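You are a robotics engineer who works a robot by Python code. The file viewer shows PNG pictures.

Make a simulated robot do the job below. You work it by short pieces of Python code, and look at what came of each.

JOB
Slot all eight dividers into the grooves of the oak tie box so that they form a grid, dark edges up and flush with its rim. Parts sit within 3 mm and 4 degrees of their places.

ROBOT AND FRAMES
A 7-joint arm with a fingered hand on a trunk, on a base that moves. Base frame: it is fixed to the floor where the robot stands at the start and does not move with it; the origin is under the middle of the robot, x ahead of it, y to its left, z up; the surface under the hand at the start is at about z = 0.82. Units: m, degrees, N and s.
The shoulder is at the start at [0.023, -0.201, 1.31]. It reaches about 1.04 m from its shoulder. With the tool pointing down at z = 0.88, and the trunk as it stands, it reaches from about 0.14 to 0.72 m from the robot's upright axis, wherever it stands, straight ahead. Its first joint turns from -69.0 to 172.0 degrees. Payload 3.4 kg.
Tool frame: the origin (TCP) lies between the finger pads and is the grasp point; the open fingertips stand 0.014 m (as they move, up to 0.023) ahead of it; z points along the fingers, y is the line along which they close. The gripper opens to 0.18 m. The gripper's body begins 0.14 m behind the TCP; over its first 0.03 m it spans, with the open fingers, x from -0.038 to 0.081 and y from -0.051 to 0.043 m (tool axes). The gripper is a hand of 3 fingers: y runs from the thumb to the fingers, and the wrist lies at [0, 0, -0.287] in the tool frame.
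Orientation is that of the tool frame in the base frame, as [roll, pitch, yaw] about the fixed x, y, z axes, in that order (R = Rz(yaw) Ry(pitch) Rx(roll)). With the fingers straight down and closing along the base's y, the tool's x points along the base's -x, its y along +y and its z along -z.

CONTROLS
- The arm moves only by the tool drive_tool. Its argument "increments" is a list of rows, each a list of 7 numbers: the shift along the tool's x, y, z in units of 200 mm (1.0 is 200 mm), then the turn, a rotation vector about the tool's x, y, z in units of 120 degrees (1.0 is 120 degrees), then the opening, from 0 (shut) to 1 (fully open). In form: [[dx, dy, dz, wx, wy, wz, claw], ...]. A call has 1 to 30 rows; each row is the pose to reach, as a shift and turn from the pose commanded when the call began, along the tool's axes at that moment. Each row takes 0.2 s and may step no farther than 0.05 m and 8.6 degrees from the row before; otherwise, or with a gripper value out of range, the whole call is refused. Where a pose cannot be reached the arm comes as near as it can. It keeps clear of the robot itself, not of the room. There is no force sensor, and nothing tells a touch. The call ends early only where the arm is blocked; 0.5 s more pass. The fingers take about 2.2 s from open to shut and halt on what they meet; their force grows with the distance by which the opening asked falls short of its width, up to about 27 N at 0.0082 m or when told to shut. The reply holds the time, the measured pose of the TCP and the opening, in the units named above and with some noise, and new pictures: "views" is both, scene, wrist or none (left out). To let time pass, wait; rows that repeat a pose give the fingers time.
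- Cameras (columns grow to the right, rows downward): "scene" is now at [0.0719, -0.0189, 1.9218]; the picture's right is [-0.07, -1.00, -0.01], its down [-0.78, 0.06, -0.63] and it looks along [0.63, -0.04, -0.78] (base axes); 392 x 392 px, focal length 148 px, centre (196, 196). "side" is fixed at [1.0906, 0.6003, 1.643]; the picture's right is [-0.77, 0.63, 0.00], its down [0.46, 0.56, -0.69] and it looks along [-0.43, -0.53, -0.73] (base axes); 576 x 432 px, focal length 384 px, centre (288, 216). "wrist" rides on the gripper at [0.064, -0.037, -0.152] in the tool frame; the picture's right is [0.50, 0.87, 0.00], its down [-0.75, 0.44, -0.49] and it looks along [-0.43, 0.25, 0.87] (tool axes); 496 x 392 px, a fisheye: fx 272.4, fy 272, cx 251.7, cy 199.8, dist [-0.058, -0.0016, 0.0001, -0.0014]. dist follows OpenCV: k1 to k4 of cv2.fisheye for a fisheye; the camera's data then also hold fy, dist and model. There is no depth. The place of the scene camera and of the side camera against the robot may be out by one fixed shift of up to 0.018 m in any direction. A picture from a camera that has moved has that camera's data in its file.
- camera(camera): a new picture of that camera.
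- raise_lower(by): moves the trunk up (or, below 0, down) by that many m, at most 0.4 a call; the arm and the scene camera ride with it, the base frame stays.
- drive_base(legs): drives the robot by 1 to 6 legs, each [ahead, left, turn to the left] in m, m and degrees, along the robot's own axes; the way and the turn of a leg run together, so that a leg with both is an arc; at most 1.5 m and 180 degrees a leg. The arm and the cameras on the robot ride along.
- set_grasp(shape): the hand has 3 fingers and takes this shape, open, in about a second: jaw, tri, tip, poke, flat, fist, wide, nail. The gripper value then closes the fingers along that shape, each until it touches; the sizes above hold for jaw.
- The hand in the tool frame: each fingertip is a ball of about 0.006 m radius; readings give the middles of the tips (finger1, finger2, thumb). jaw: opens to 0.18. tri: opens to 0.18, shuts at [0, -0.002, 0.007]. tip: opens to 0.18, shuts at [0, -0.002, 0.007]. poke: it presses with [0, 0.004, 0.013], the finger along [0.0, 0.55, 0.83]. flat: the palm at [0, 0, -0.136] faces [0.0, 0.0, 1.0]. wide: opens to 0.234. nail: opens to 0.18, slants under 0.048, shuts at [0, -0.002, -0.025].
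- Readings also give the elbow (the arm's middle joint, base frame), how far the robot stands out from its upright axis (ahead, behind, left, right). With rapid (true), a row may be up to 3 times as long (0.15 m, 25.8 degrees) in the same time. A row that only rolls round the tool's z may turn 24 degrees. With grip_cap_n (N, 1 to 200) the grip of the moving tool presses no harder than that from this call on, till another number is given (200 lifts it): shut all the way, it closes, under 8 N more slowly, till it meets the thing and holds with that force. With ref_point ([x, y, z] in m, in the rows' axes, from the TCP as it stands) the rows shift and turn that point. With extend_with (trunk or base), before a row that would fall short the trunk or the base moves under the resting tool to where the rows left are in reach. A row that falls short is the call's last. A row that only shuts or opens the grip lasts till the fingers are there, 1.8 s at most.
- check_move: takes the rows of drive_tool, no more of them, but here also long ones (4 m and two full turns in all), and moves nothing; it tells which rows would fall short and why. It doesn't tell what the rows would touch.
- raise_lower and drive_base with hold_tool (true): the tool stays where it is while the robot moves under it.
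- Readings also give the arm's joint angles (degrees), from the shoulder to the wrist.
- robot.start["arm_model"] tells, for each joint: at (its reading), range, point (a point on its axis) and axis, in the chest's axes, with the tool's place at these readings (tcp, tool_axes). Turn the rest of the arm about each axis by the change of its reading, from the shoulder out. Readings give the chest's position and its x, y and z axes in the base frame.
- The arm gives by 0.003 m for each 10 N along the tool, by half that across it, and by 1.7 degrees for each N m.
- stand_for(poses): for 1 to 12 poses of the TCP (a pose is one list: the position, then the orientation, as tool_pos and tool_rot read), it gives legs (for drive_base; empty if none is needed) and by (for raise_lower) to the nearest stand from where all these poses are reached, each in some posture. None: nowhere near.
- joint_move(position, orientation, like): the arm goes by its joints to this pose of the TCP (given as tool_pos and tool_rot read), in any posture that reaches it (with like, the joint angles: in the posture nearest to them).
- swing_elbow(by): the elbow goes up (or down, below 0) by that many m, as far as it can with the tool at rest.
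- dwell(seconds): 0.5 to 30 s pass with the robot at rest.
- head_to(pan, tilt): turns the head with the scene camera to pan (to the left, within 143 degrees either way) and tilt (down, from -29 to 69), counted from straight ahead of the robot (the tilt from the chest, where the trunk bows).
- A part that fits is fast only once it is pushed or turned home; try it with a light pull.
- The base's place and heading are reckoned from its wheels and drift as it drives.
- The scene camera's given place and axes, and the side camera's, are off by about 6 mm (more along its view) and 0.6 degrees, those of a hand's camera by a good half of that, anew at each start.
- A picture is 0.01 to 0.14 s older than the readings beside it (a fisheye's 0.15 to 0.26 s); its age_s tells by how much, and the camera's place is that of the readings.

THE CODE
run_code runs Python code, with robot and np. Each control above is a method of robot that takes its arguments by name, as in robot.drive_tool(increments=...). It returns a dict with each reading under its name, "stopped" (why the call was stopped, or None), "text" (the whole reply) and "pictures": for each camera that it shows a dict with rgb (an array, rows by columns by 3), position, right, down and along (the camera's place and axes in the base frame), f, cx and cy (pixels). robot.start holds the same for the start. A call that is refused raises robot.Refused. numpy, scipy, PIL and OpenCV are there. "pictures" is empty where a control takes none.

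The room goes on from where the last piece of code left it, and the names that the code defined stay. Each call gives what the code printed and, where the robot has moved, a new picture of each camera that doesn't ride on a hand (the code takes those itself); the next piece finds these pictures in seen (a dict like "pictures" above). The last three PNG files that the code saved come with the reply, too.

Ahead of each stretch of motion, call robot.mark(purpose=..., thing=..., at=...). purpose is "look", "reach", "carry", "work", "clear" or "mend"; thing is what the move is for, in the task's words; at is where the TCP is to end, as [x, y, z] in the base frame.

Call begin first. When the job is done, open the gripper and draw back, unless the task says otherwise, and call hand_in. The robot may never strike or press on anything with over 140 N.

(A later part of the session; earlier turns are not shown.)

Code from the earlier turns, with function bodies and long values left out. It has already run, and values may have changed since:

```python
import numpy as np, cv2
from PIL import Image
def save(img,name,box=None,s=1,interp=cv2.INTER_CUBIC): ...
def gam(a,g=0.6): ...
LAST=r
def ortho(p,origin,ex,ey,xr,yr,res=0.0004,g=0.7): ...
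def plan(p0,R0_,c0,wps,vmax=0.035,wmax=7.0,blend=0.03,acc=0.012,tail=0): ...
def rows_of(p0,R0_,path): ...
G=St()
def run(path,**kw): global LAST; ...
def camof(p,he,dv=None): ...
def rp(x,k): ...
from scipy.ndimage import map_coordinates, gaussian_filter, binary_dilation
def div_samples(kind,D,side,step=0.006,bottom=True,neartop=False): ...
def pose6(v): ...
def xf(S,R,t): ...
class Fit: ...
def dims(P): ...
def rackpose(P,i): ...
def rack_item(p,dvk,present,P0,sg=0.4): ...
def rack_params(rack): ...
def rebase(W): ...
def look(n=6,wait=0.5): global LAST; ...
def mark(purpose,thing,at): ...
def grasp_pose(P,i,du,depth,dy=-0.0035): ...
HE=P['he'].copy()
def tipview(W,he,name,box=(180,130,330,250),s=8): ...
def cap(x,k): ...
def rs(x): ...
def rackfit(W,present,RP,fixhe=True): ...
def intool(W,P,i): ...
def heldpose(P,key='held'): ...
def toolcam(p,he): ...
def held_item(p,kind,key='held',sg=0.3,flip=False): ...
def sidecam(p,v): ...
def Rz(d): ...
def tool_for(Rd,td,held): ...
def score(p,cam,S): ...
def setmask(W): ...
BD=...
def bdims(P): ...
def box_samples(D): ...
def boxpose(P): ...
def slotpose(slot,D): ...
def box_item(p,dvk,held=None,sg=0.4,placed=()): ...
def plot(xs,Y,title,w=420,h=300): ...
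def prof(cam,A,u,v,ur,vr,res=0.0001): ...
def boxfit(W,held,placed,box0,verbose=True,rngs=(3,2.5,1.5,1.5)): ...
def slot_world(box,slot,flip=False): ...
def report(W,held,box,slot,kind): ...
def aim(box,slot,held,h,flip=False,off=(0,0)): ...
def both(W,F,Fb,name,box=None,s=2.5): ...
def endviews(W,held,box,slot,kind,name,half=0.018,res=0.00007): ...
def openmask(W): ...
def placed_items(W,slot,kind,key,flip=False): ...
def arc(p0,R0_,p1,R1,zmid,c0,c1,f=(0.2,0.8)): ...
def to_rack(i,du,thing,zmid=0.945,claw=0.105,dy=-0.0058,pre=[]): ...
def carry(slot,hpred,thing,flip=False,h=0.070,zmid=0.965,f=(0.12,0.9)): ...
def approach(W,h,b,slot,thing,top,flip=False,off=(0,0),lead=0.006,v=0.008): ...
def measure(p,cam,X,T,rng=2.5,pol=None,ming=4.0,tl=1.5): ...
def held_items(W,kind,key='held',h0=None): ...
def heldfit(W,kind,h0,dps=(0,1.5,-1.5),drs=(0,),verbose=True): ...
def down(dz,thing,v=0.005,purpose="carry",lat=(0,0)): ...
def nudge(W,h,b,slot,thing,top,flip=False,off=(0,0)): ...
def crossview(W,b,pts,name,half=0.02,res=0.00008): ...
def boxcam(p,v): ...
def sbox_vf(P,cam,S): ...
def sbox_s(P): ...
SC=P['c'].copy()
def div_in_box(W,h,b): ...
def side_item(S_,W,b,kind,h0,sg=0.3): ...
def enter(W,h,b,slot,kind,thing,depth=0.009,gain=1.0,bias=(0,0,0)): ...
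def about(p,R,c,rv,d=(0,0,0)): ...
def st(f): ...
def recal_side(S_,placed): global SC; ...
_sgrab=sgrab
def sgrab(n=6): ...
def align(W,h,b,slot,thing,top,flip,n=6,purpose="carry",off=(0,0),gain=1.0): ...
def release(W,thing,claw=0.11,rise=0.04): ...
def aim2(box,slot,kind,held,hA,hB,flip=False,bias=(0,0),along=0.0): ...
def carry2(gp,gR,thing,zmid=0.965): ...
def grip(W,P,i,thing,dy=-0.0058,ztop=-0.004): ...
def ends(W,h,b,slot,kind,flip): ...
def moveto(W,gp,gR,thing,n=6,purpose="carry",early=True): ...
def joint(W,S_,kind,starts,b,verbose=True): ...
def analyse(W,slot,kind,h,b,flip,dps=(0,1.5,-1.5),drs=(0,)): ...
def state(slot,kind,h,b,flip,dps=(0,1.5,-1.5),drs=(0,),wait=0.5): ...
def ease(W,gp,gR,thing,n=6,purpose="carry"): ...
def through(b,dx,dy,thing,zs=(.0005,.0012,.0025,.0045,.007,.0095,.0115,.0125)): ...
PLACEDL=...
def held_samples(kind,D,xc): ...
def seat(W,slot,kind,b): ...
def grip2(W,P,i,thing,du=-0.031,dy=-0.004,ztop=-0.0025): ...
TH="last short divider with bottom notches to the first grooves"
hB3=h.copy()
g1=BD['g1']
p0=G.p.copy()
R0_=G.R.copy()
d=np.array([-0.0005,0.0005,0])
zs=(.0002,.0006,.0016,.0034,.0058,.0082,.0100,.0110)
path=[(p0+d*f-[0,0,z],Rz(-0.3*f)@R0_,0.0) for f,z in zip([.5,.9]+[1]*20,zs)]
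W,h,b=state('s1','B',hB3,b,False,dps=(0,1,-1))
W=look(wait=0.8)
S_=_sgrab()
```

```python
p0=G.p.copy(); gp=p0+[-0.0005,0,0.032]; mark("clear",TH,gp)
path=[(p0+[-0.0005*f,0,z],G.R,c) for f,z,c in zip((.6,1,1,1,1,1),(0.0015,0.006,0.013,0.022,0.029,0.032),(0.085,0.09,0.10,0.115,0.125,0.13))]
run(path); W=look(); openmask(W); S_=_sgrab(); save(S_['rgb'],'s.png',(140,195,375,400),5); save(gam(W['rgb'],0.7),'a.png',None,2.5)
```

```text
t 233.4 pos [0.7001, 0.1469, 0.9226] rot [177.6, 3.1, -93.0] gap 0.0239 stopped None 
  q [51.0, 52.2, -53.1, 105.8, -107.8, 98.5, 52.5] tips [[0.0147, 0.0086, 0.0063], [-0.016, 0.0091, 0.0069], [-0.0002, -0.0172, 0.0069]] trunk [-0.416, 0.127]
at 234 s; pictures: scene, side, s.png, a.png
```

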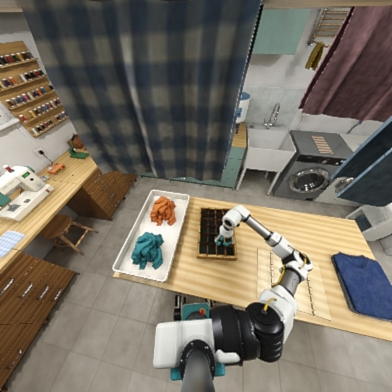

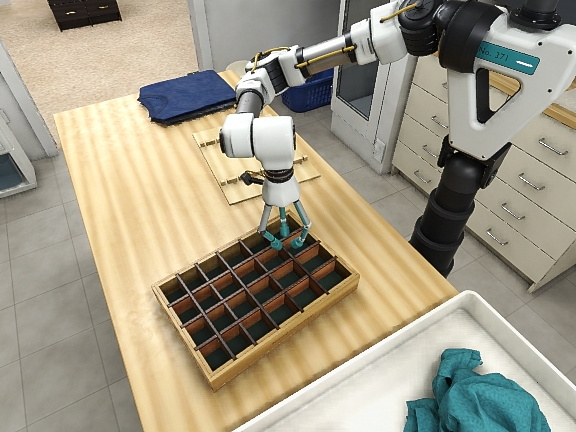

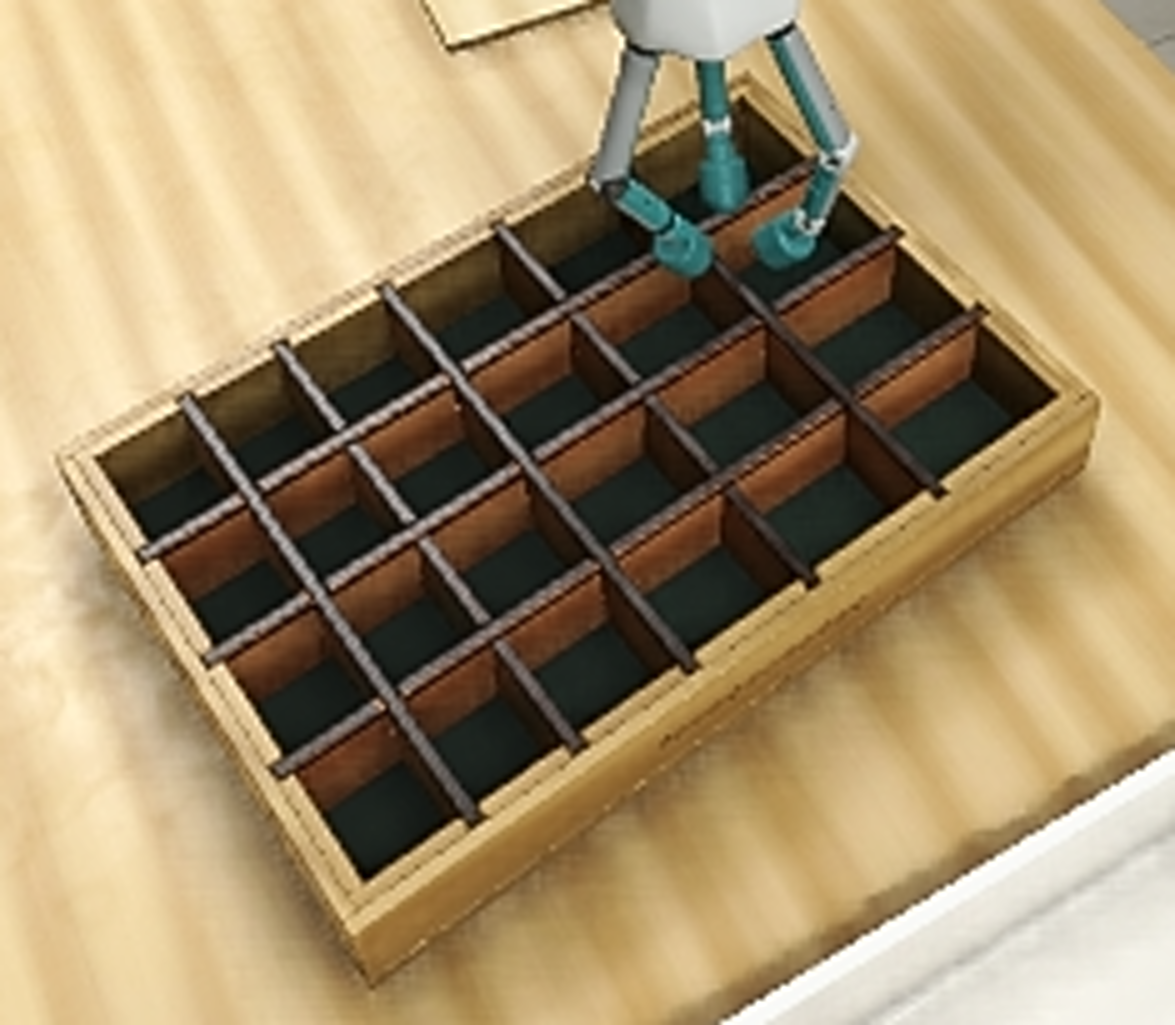

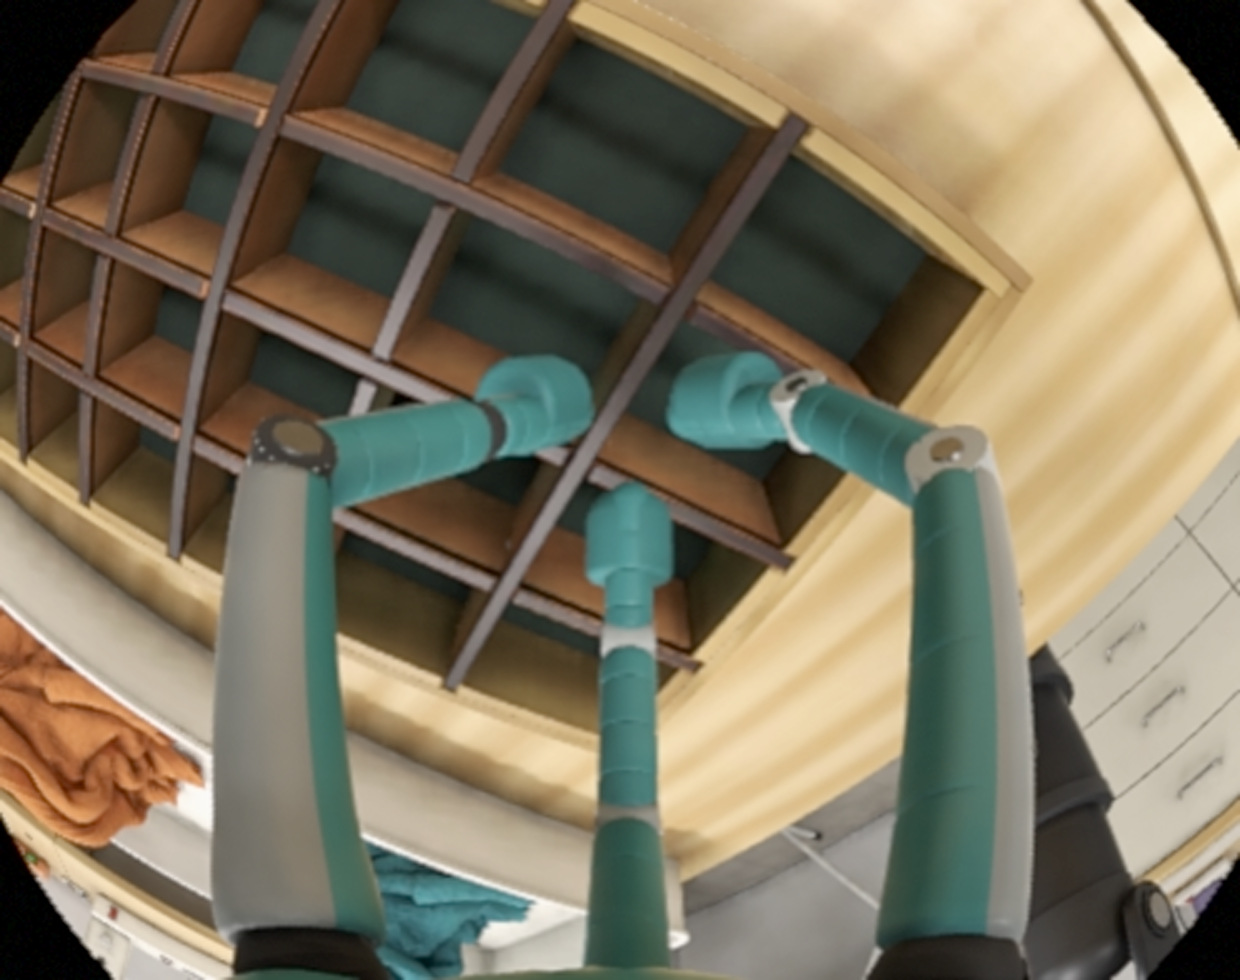

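```python
PLACEDL.append('s1'); WUP=W
print(BD)
Fb,b=boxfit(W,None,PLACEDL,b)
def rimview(cam,b,name,res=0.0003):
    Rb,tb=boxpose({'box':b}); X,Y=0.215,0.15
    im=ortho(cam,tb,Rb[:,0],-Rb[:,1],(-X,X),(-Y,Y),res,0.65)
    px=lambda x,y:(int(round((x+X)/res*16)),int(round((-y+Y)/res*16)))
    for k in range(1,6):
        g=BD['g%d'%k]
        for s in (-.003,.003):
            for y in np.arange(-0.1305,0.131,0.0065): cv2.circle(im,px(g+s,y),14,(0,255,255),-1,cv2.LINE_AA,4)
    for g in (-BD['gs'],0,BD['gs']):
        for s in (-.003,.003):
            for x in np.arange(-BD['a']-.006,BD['a']+.0061,0.0065): cv2.circle(im,px(x,g+s),14,(0,255,255),-1,cv2.LINE_AA,4)
    Image.fromarray(im).save(name)
rimview(camof(W,HE),b,'a.png')
```

```text
{'a': 0.18982850718282443, 'b': 0.12429130407451285, 'gd': 0.0071445789606689476, 'gw': 0.006968038686377308, 'gm': 0.007491291343971444, 'Hb': 0.049905234750568975, 'wt': 0.014, 'gs': 0.06254402633879998, 'g1': -0.10855097619490435, 'g2': -0.03396309929836241, 'g3': 0.03260174582313836, 'g4': 0.09099689083421342, 'g5': 0.14114917173952518}
box [812.6139 174.0681 875.987 ] [-0.1093  0.0231 -2.3763] sd [0.67 1.6  1.09] n 49 mad 0.09
at 234 s; pictures: a.png
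```

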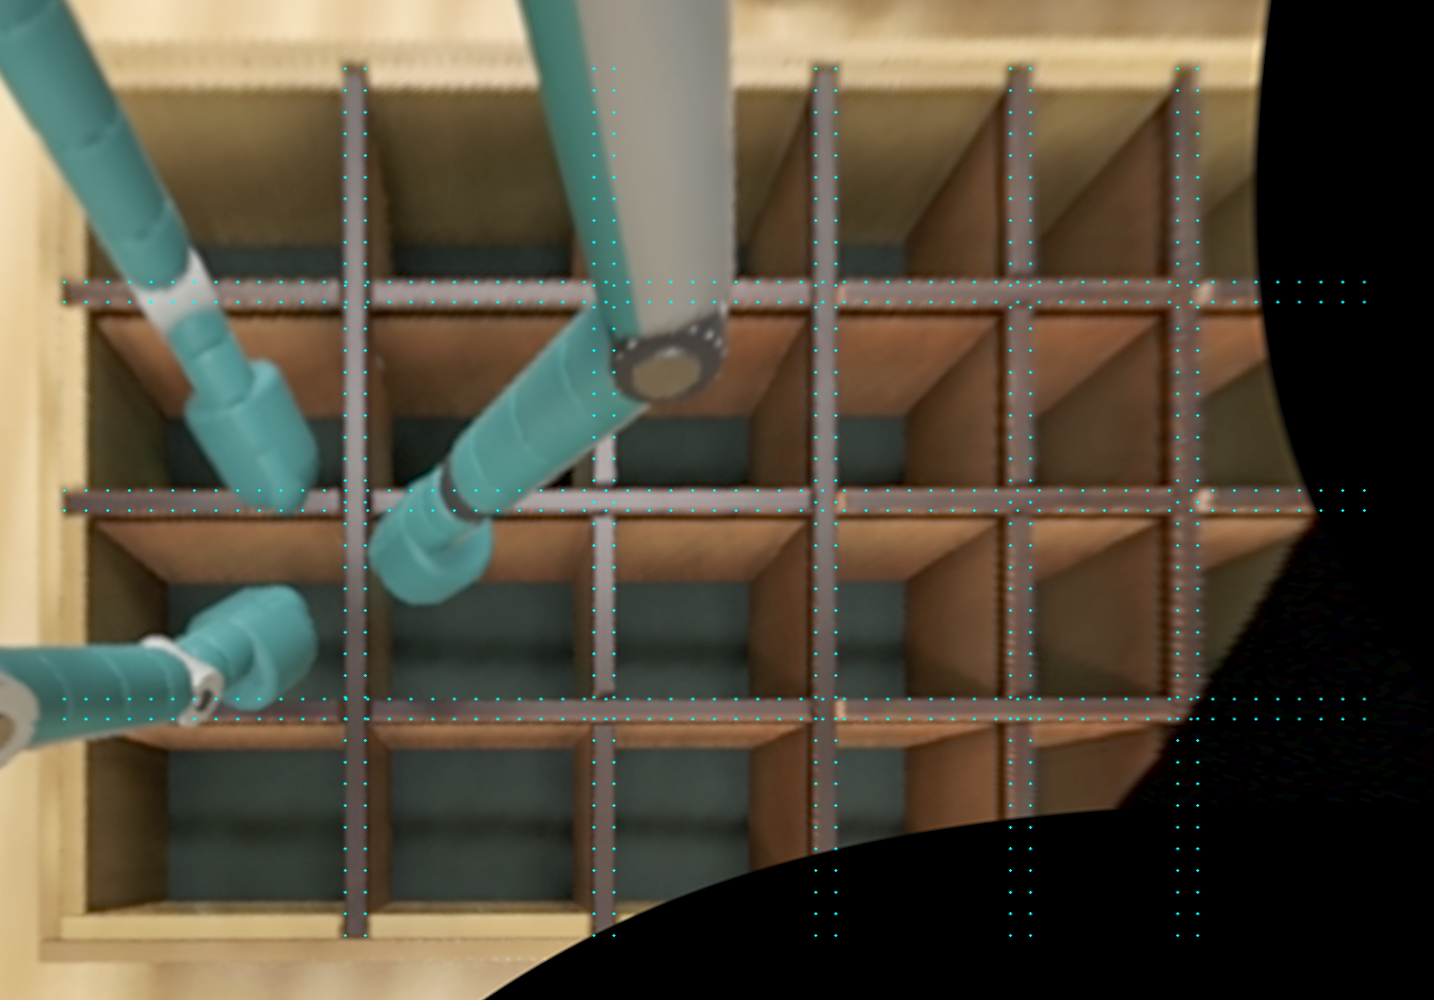

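```python
gp=np.array([0.61,-0.02,1.05]); mark("clear","oak tie box with all eight dividers",gp)
w=[(G.p+[-0.005,-0.01,0.05],G.R,0.3,0.04),(gp,G.R,1.0)]
path=plan(G.p,G.R,G.claw,w,vmax=0.035,acc=0.01,blend=0.04); print(len(path),robot.check_move(increments=rows_of(G.p,G.R,path[:30]))['text'])
run(path); W=look(wait=1.0); S_=sgrab(); save(S_['rgb'],'s.png',(140,195,375,400),5); save(gam(W['rgb'],0.7),'a.png',None,2.5)
rimview(boxcam(S_,SC),np.zeros(6),'c.png'); print(LAST['text'])
```

```text
14 every row is in reach
fingertips at the last pose, as now bent (base frame): [[0.6, -0.035, 1.042], [0.602, -0.004, 1.044], [0.628, -0.021, 1.041]]
t 237.2 pos [0.6102, -0.0199, 1.0488] rot [177.6, 3.1, -92.9] gap 0.1508 stopped None 
  q [47.5, 86.9, -41.6, 118.4, -85.6, 95.7, 38.7] tips [[0.0692, 0.0393, 0.0085], [-0.0692, 0.0396, 0.0083], [-0.0002, -0.0815, 0.0083]] trunk [-0.416, 0.127]
side: box moved [ 0.   -0.01] 0.0 n 156
time_s: 238.4
tool_pos: [0.6102, -0.02, 1.0487]
tool_rot: [177.6, 3.1, -93.0]
finger_gap: 0.179
shape: jaw
fingertips: [[0.0831, 0.048, 0.0071], [-0.0834, 0.0475, 0.0069], [0.0, -0.0956, 0.0067]]
joint angles: [47.5, 86.9, -41.6, 118.4, -85.6, 95.8, 38.7]
elbow: [0.3517, -0.2609, 1.2961]
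trunk travel left (down, up): [-0.416, 0.127]
robot x, y, heading: [0.2317, 0.3136, 4.8]
stands out: [0.452, 0.291, 0.268, 0.664]
chest position: [0.2389, 0.3076, 1.3105]
chest axes: [[0.9963, 0.0847, -0.0123], [-0.0846, 0.9964, 0.0059], [0.0128, -0.0048, 0.9999]]
head pan, tilt: [-3.9, 51.1]
at 238 s; pictures: scene, side, s.png, a.png, c.png
```

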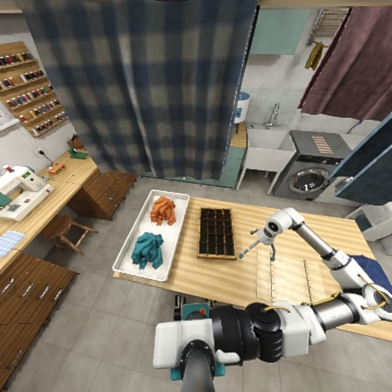

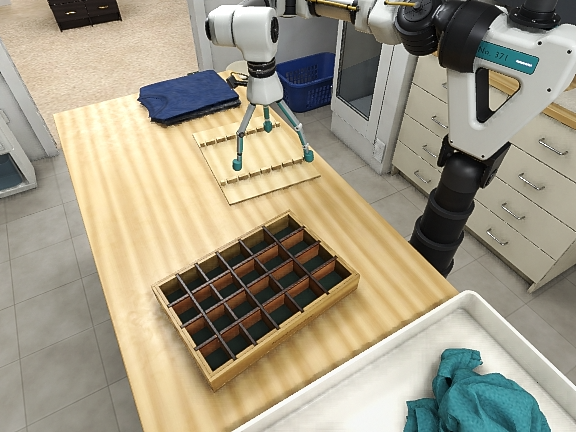

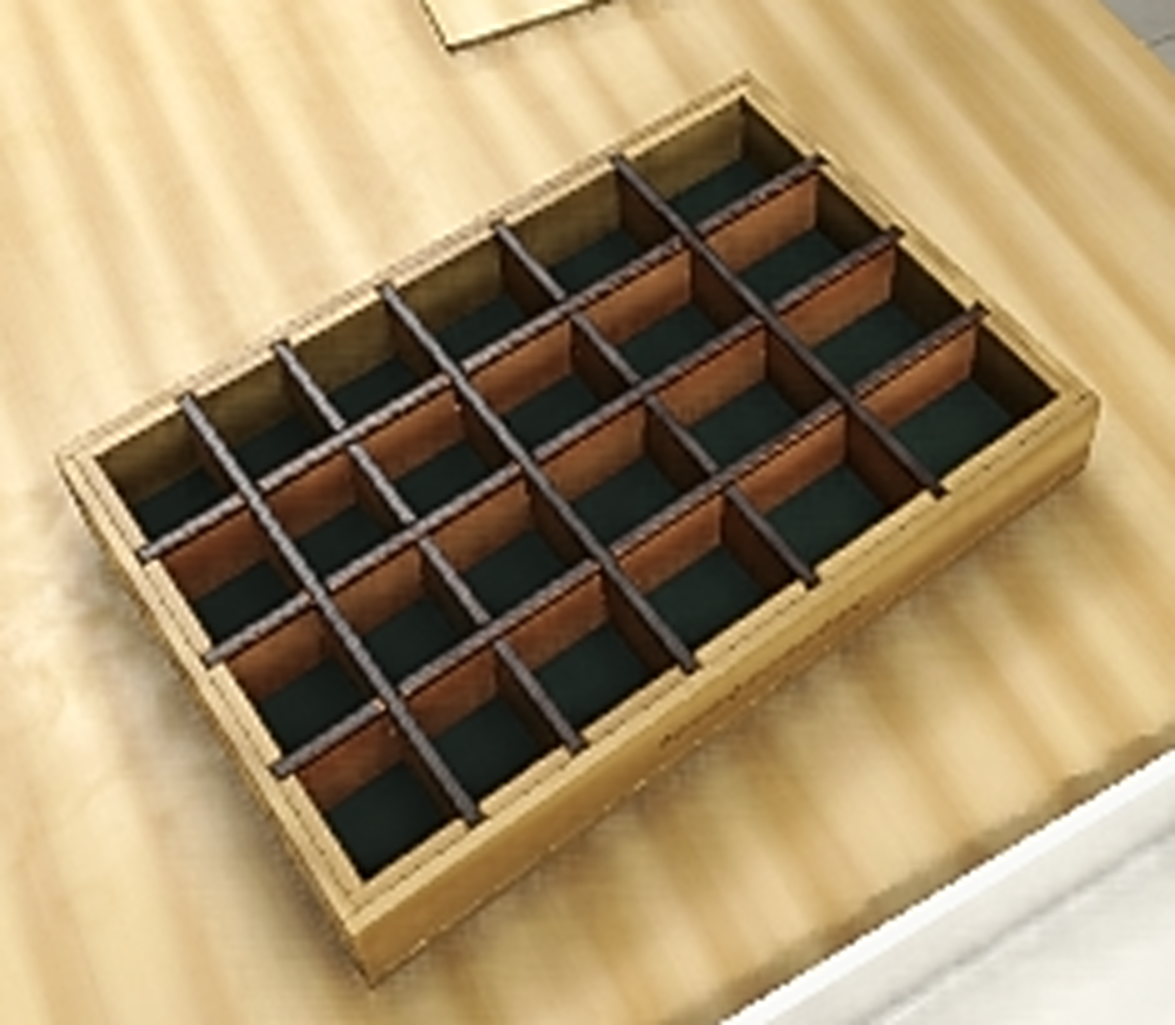

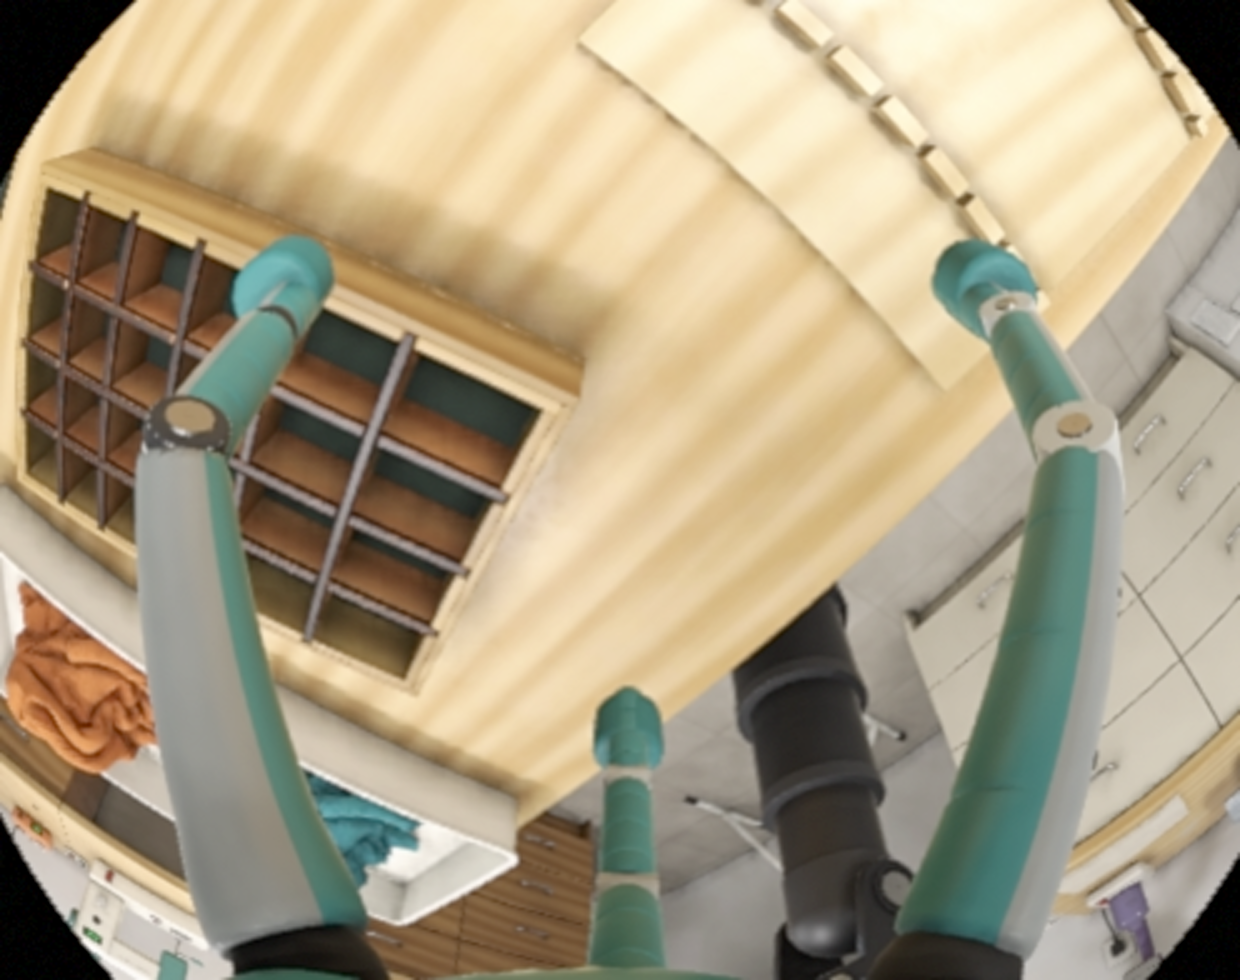

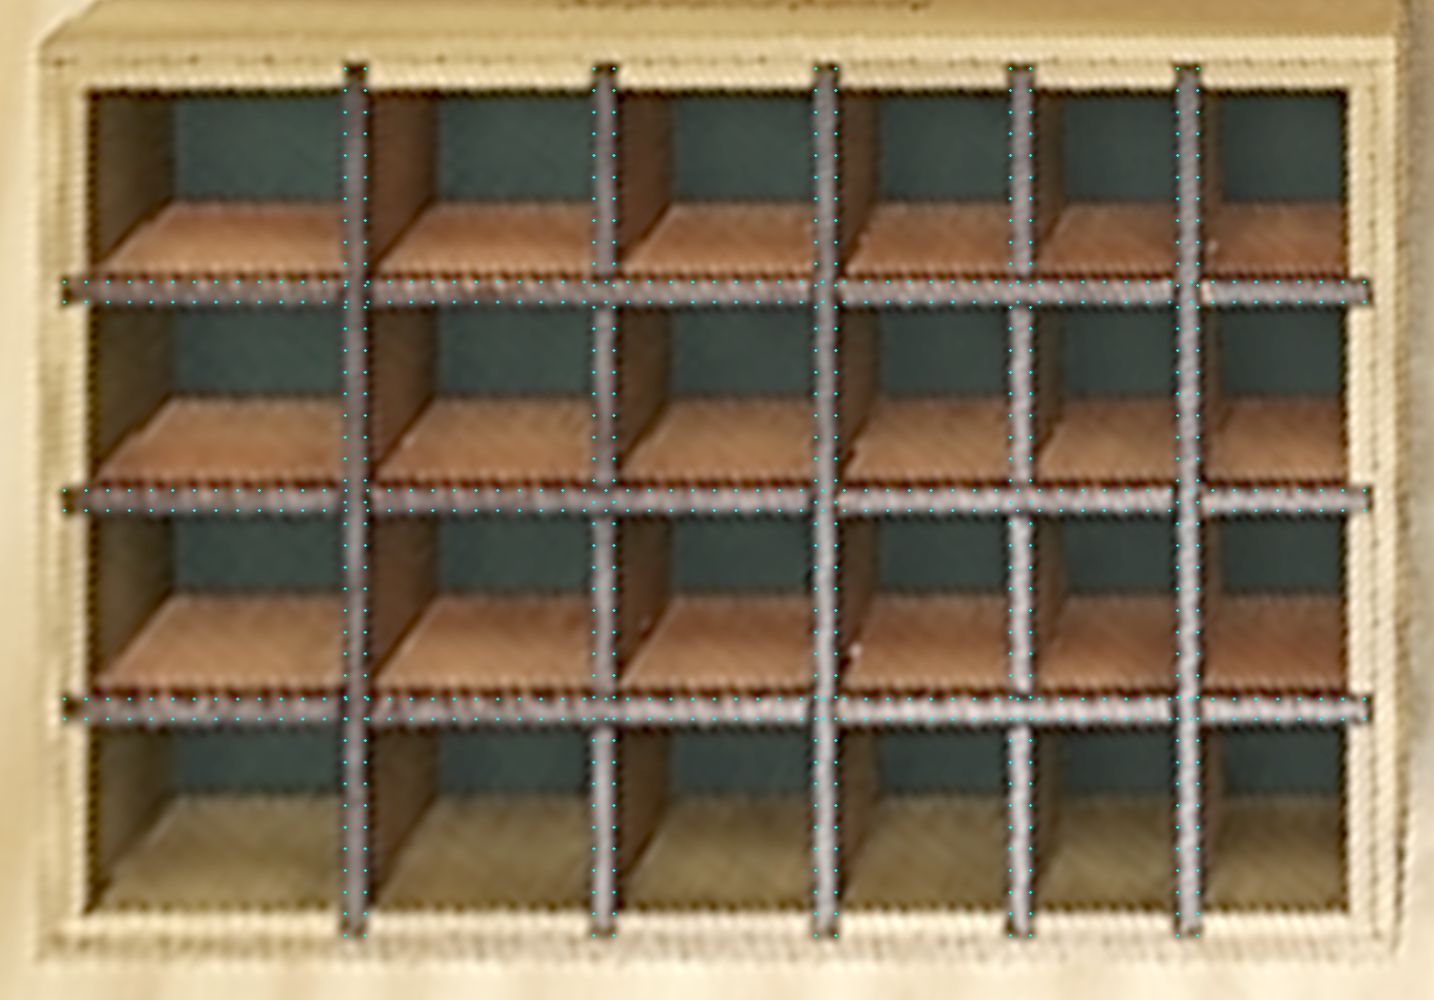

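```python
openmask(W); a=W['f32']; m=np.zeros(a.shape[:2],np.uint8)
cv2.fillPoly(m,[(np.array([[230,235],[335,235],[335,300],[250,450],[260,620],[380,980],[200,980],[130,620],[135,400],[230,300]])/2.5).astype(np.int32)],1)
W['mask']=binary_dilation(m>0,iterations=2)
Fb,b3=boxfit(W,None,PLACEDL,b); rimview(camof(W,HE,Fb.P['dv']),b3,'a.png')
```

```text
box [813.4003 174.7721 872.8303] [-0.0337  0.3217 -2.1977] sd [0.4  0.33 0.47] n 88 mad 0.12
at 238 s; pictures: a.png
```

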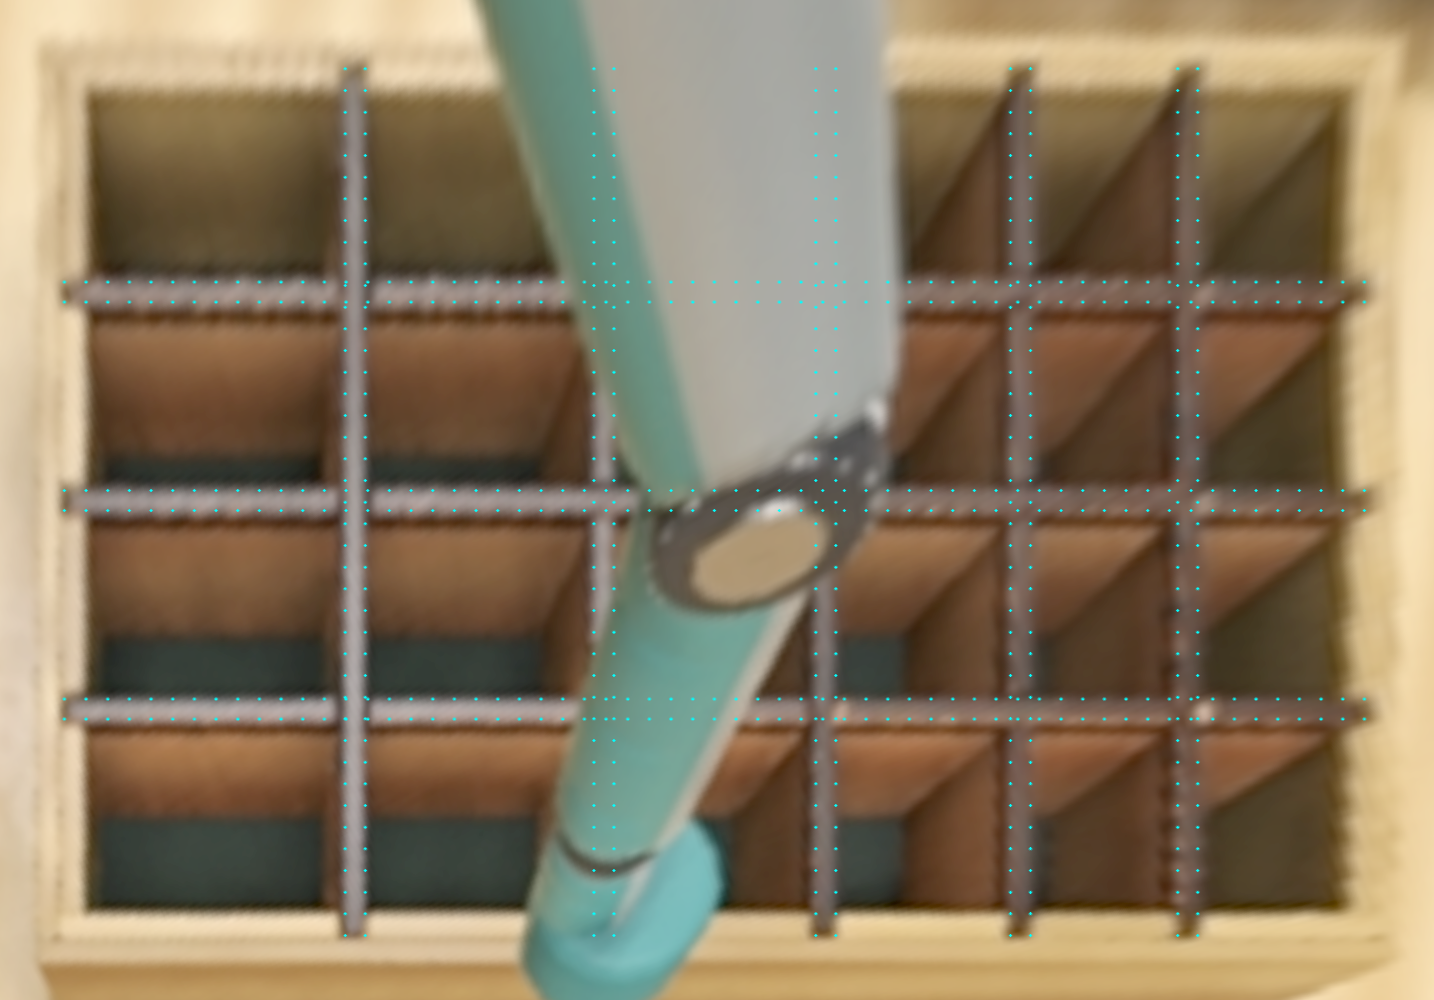

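Request:
hand_in()

```text
Handed in.
```

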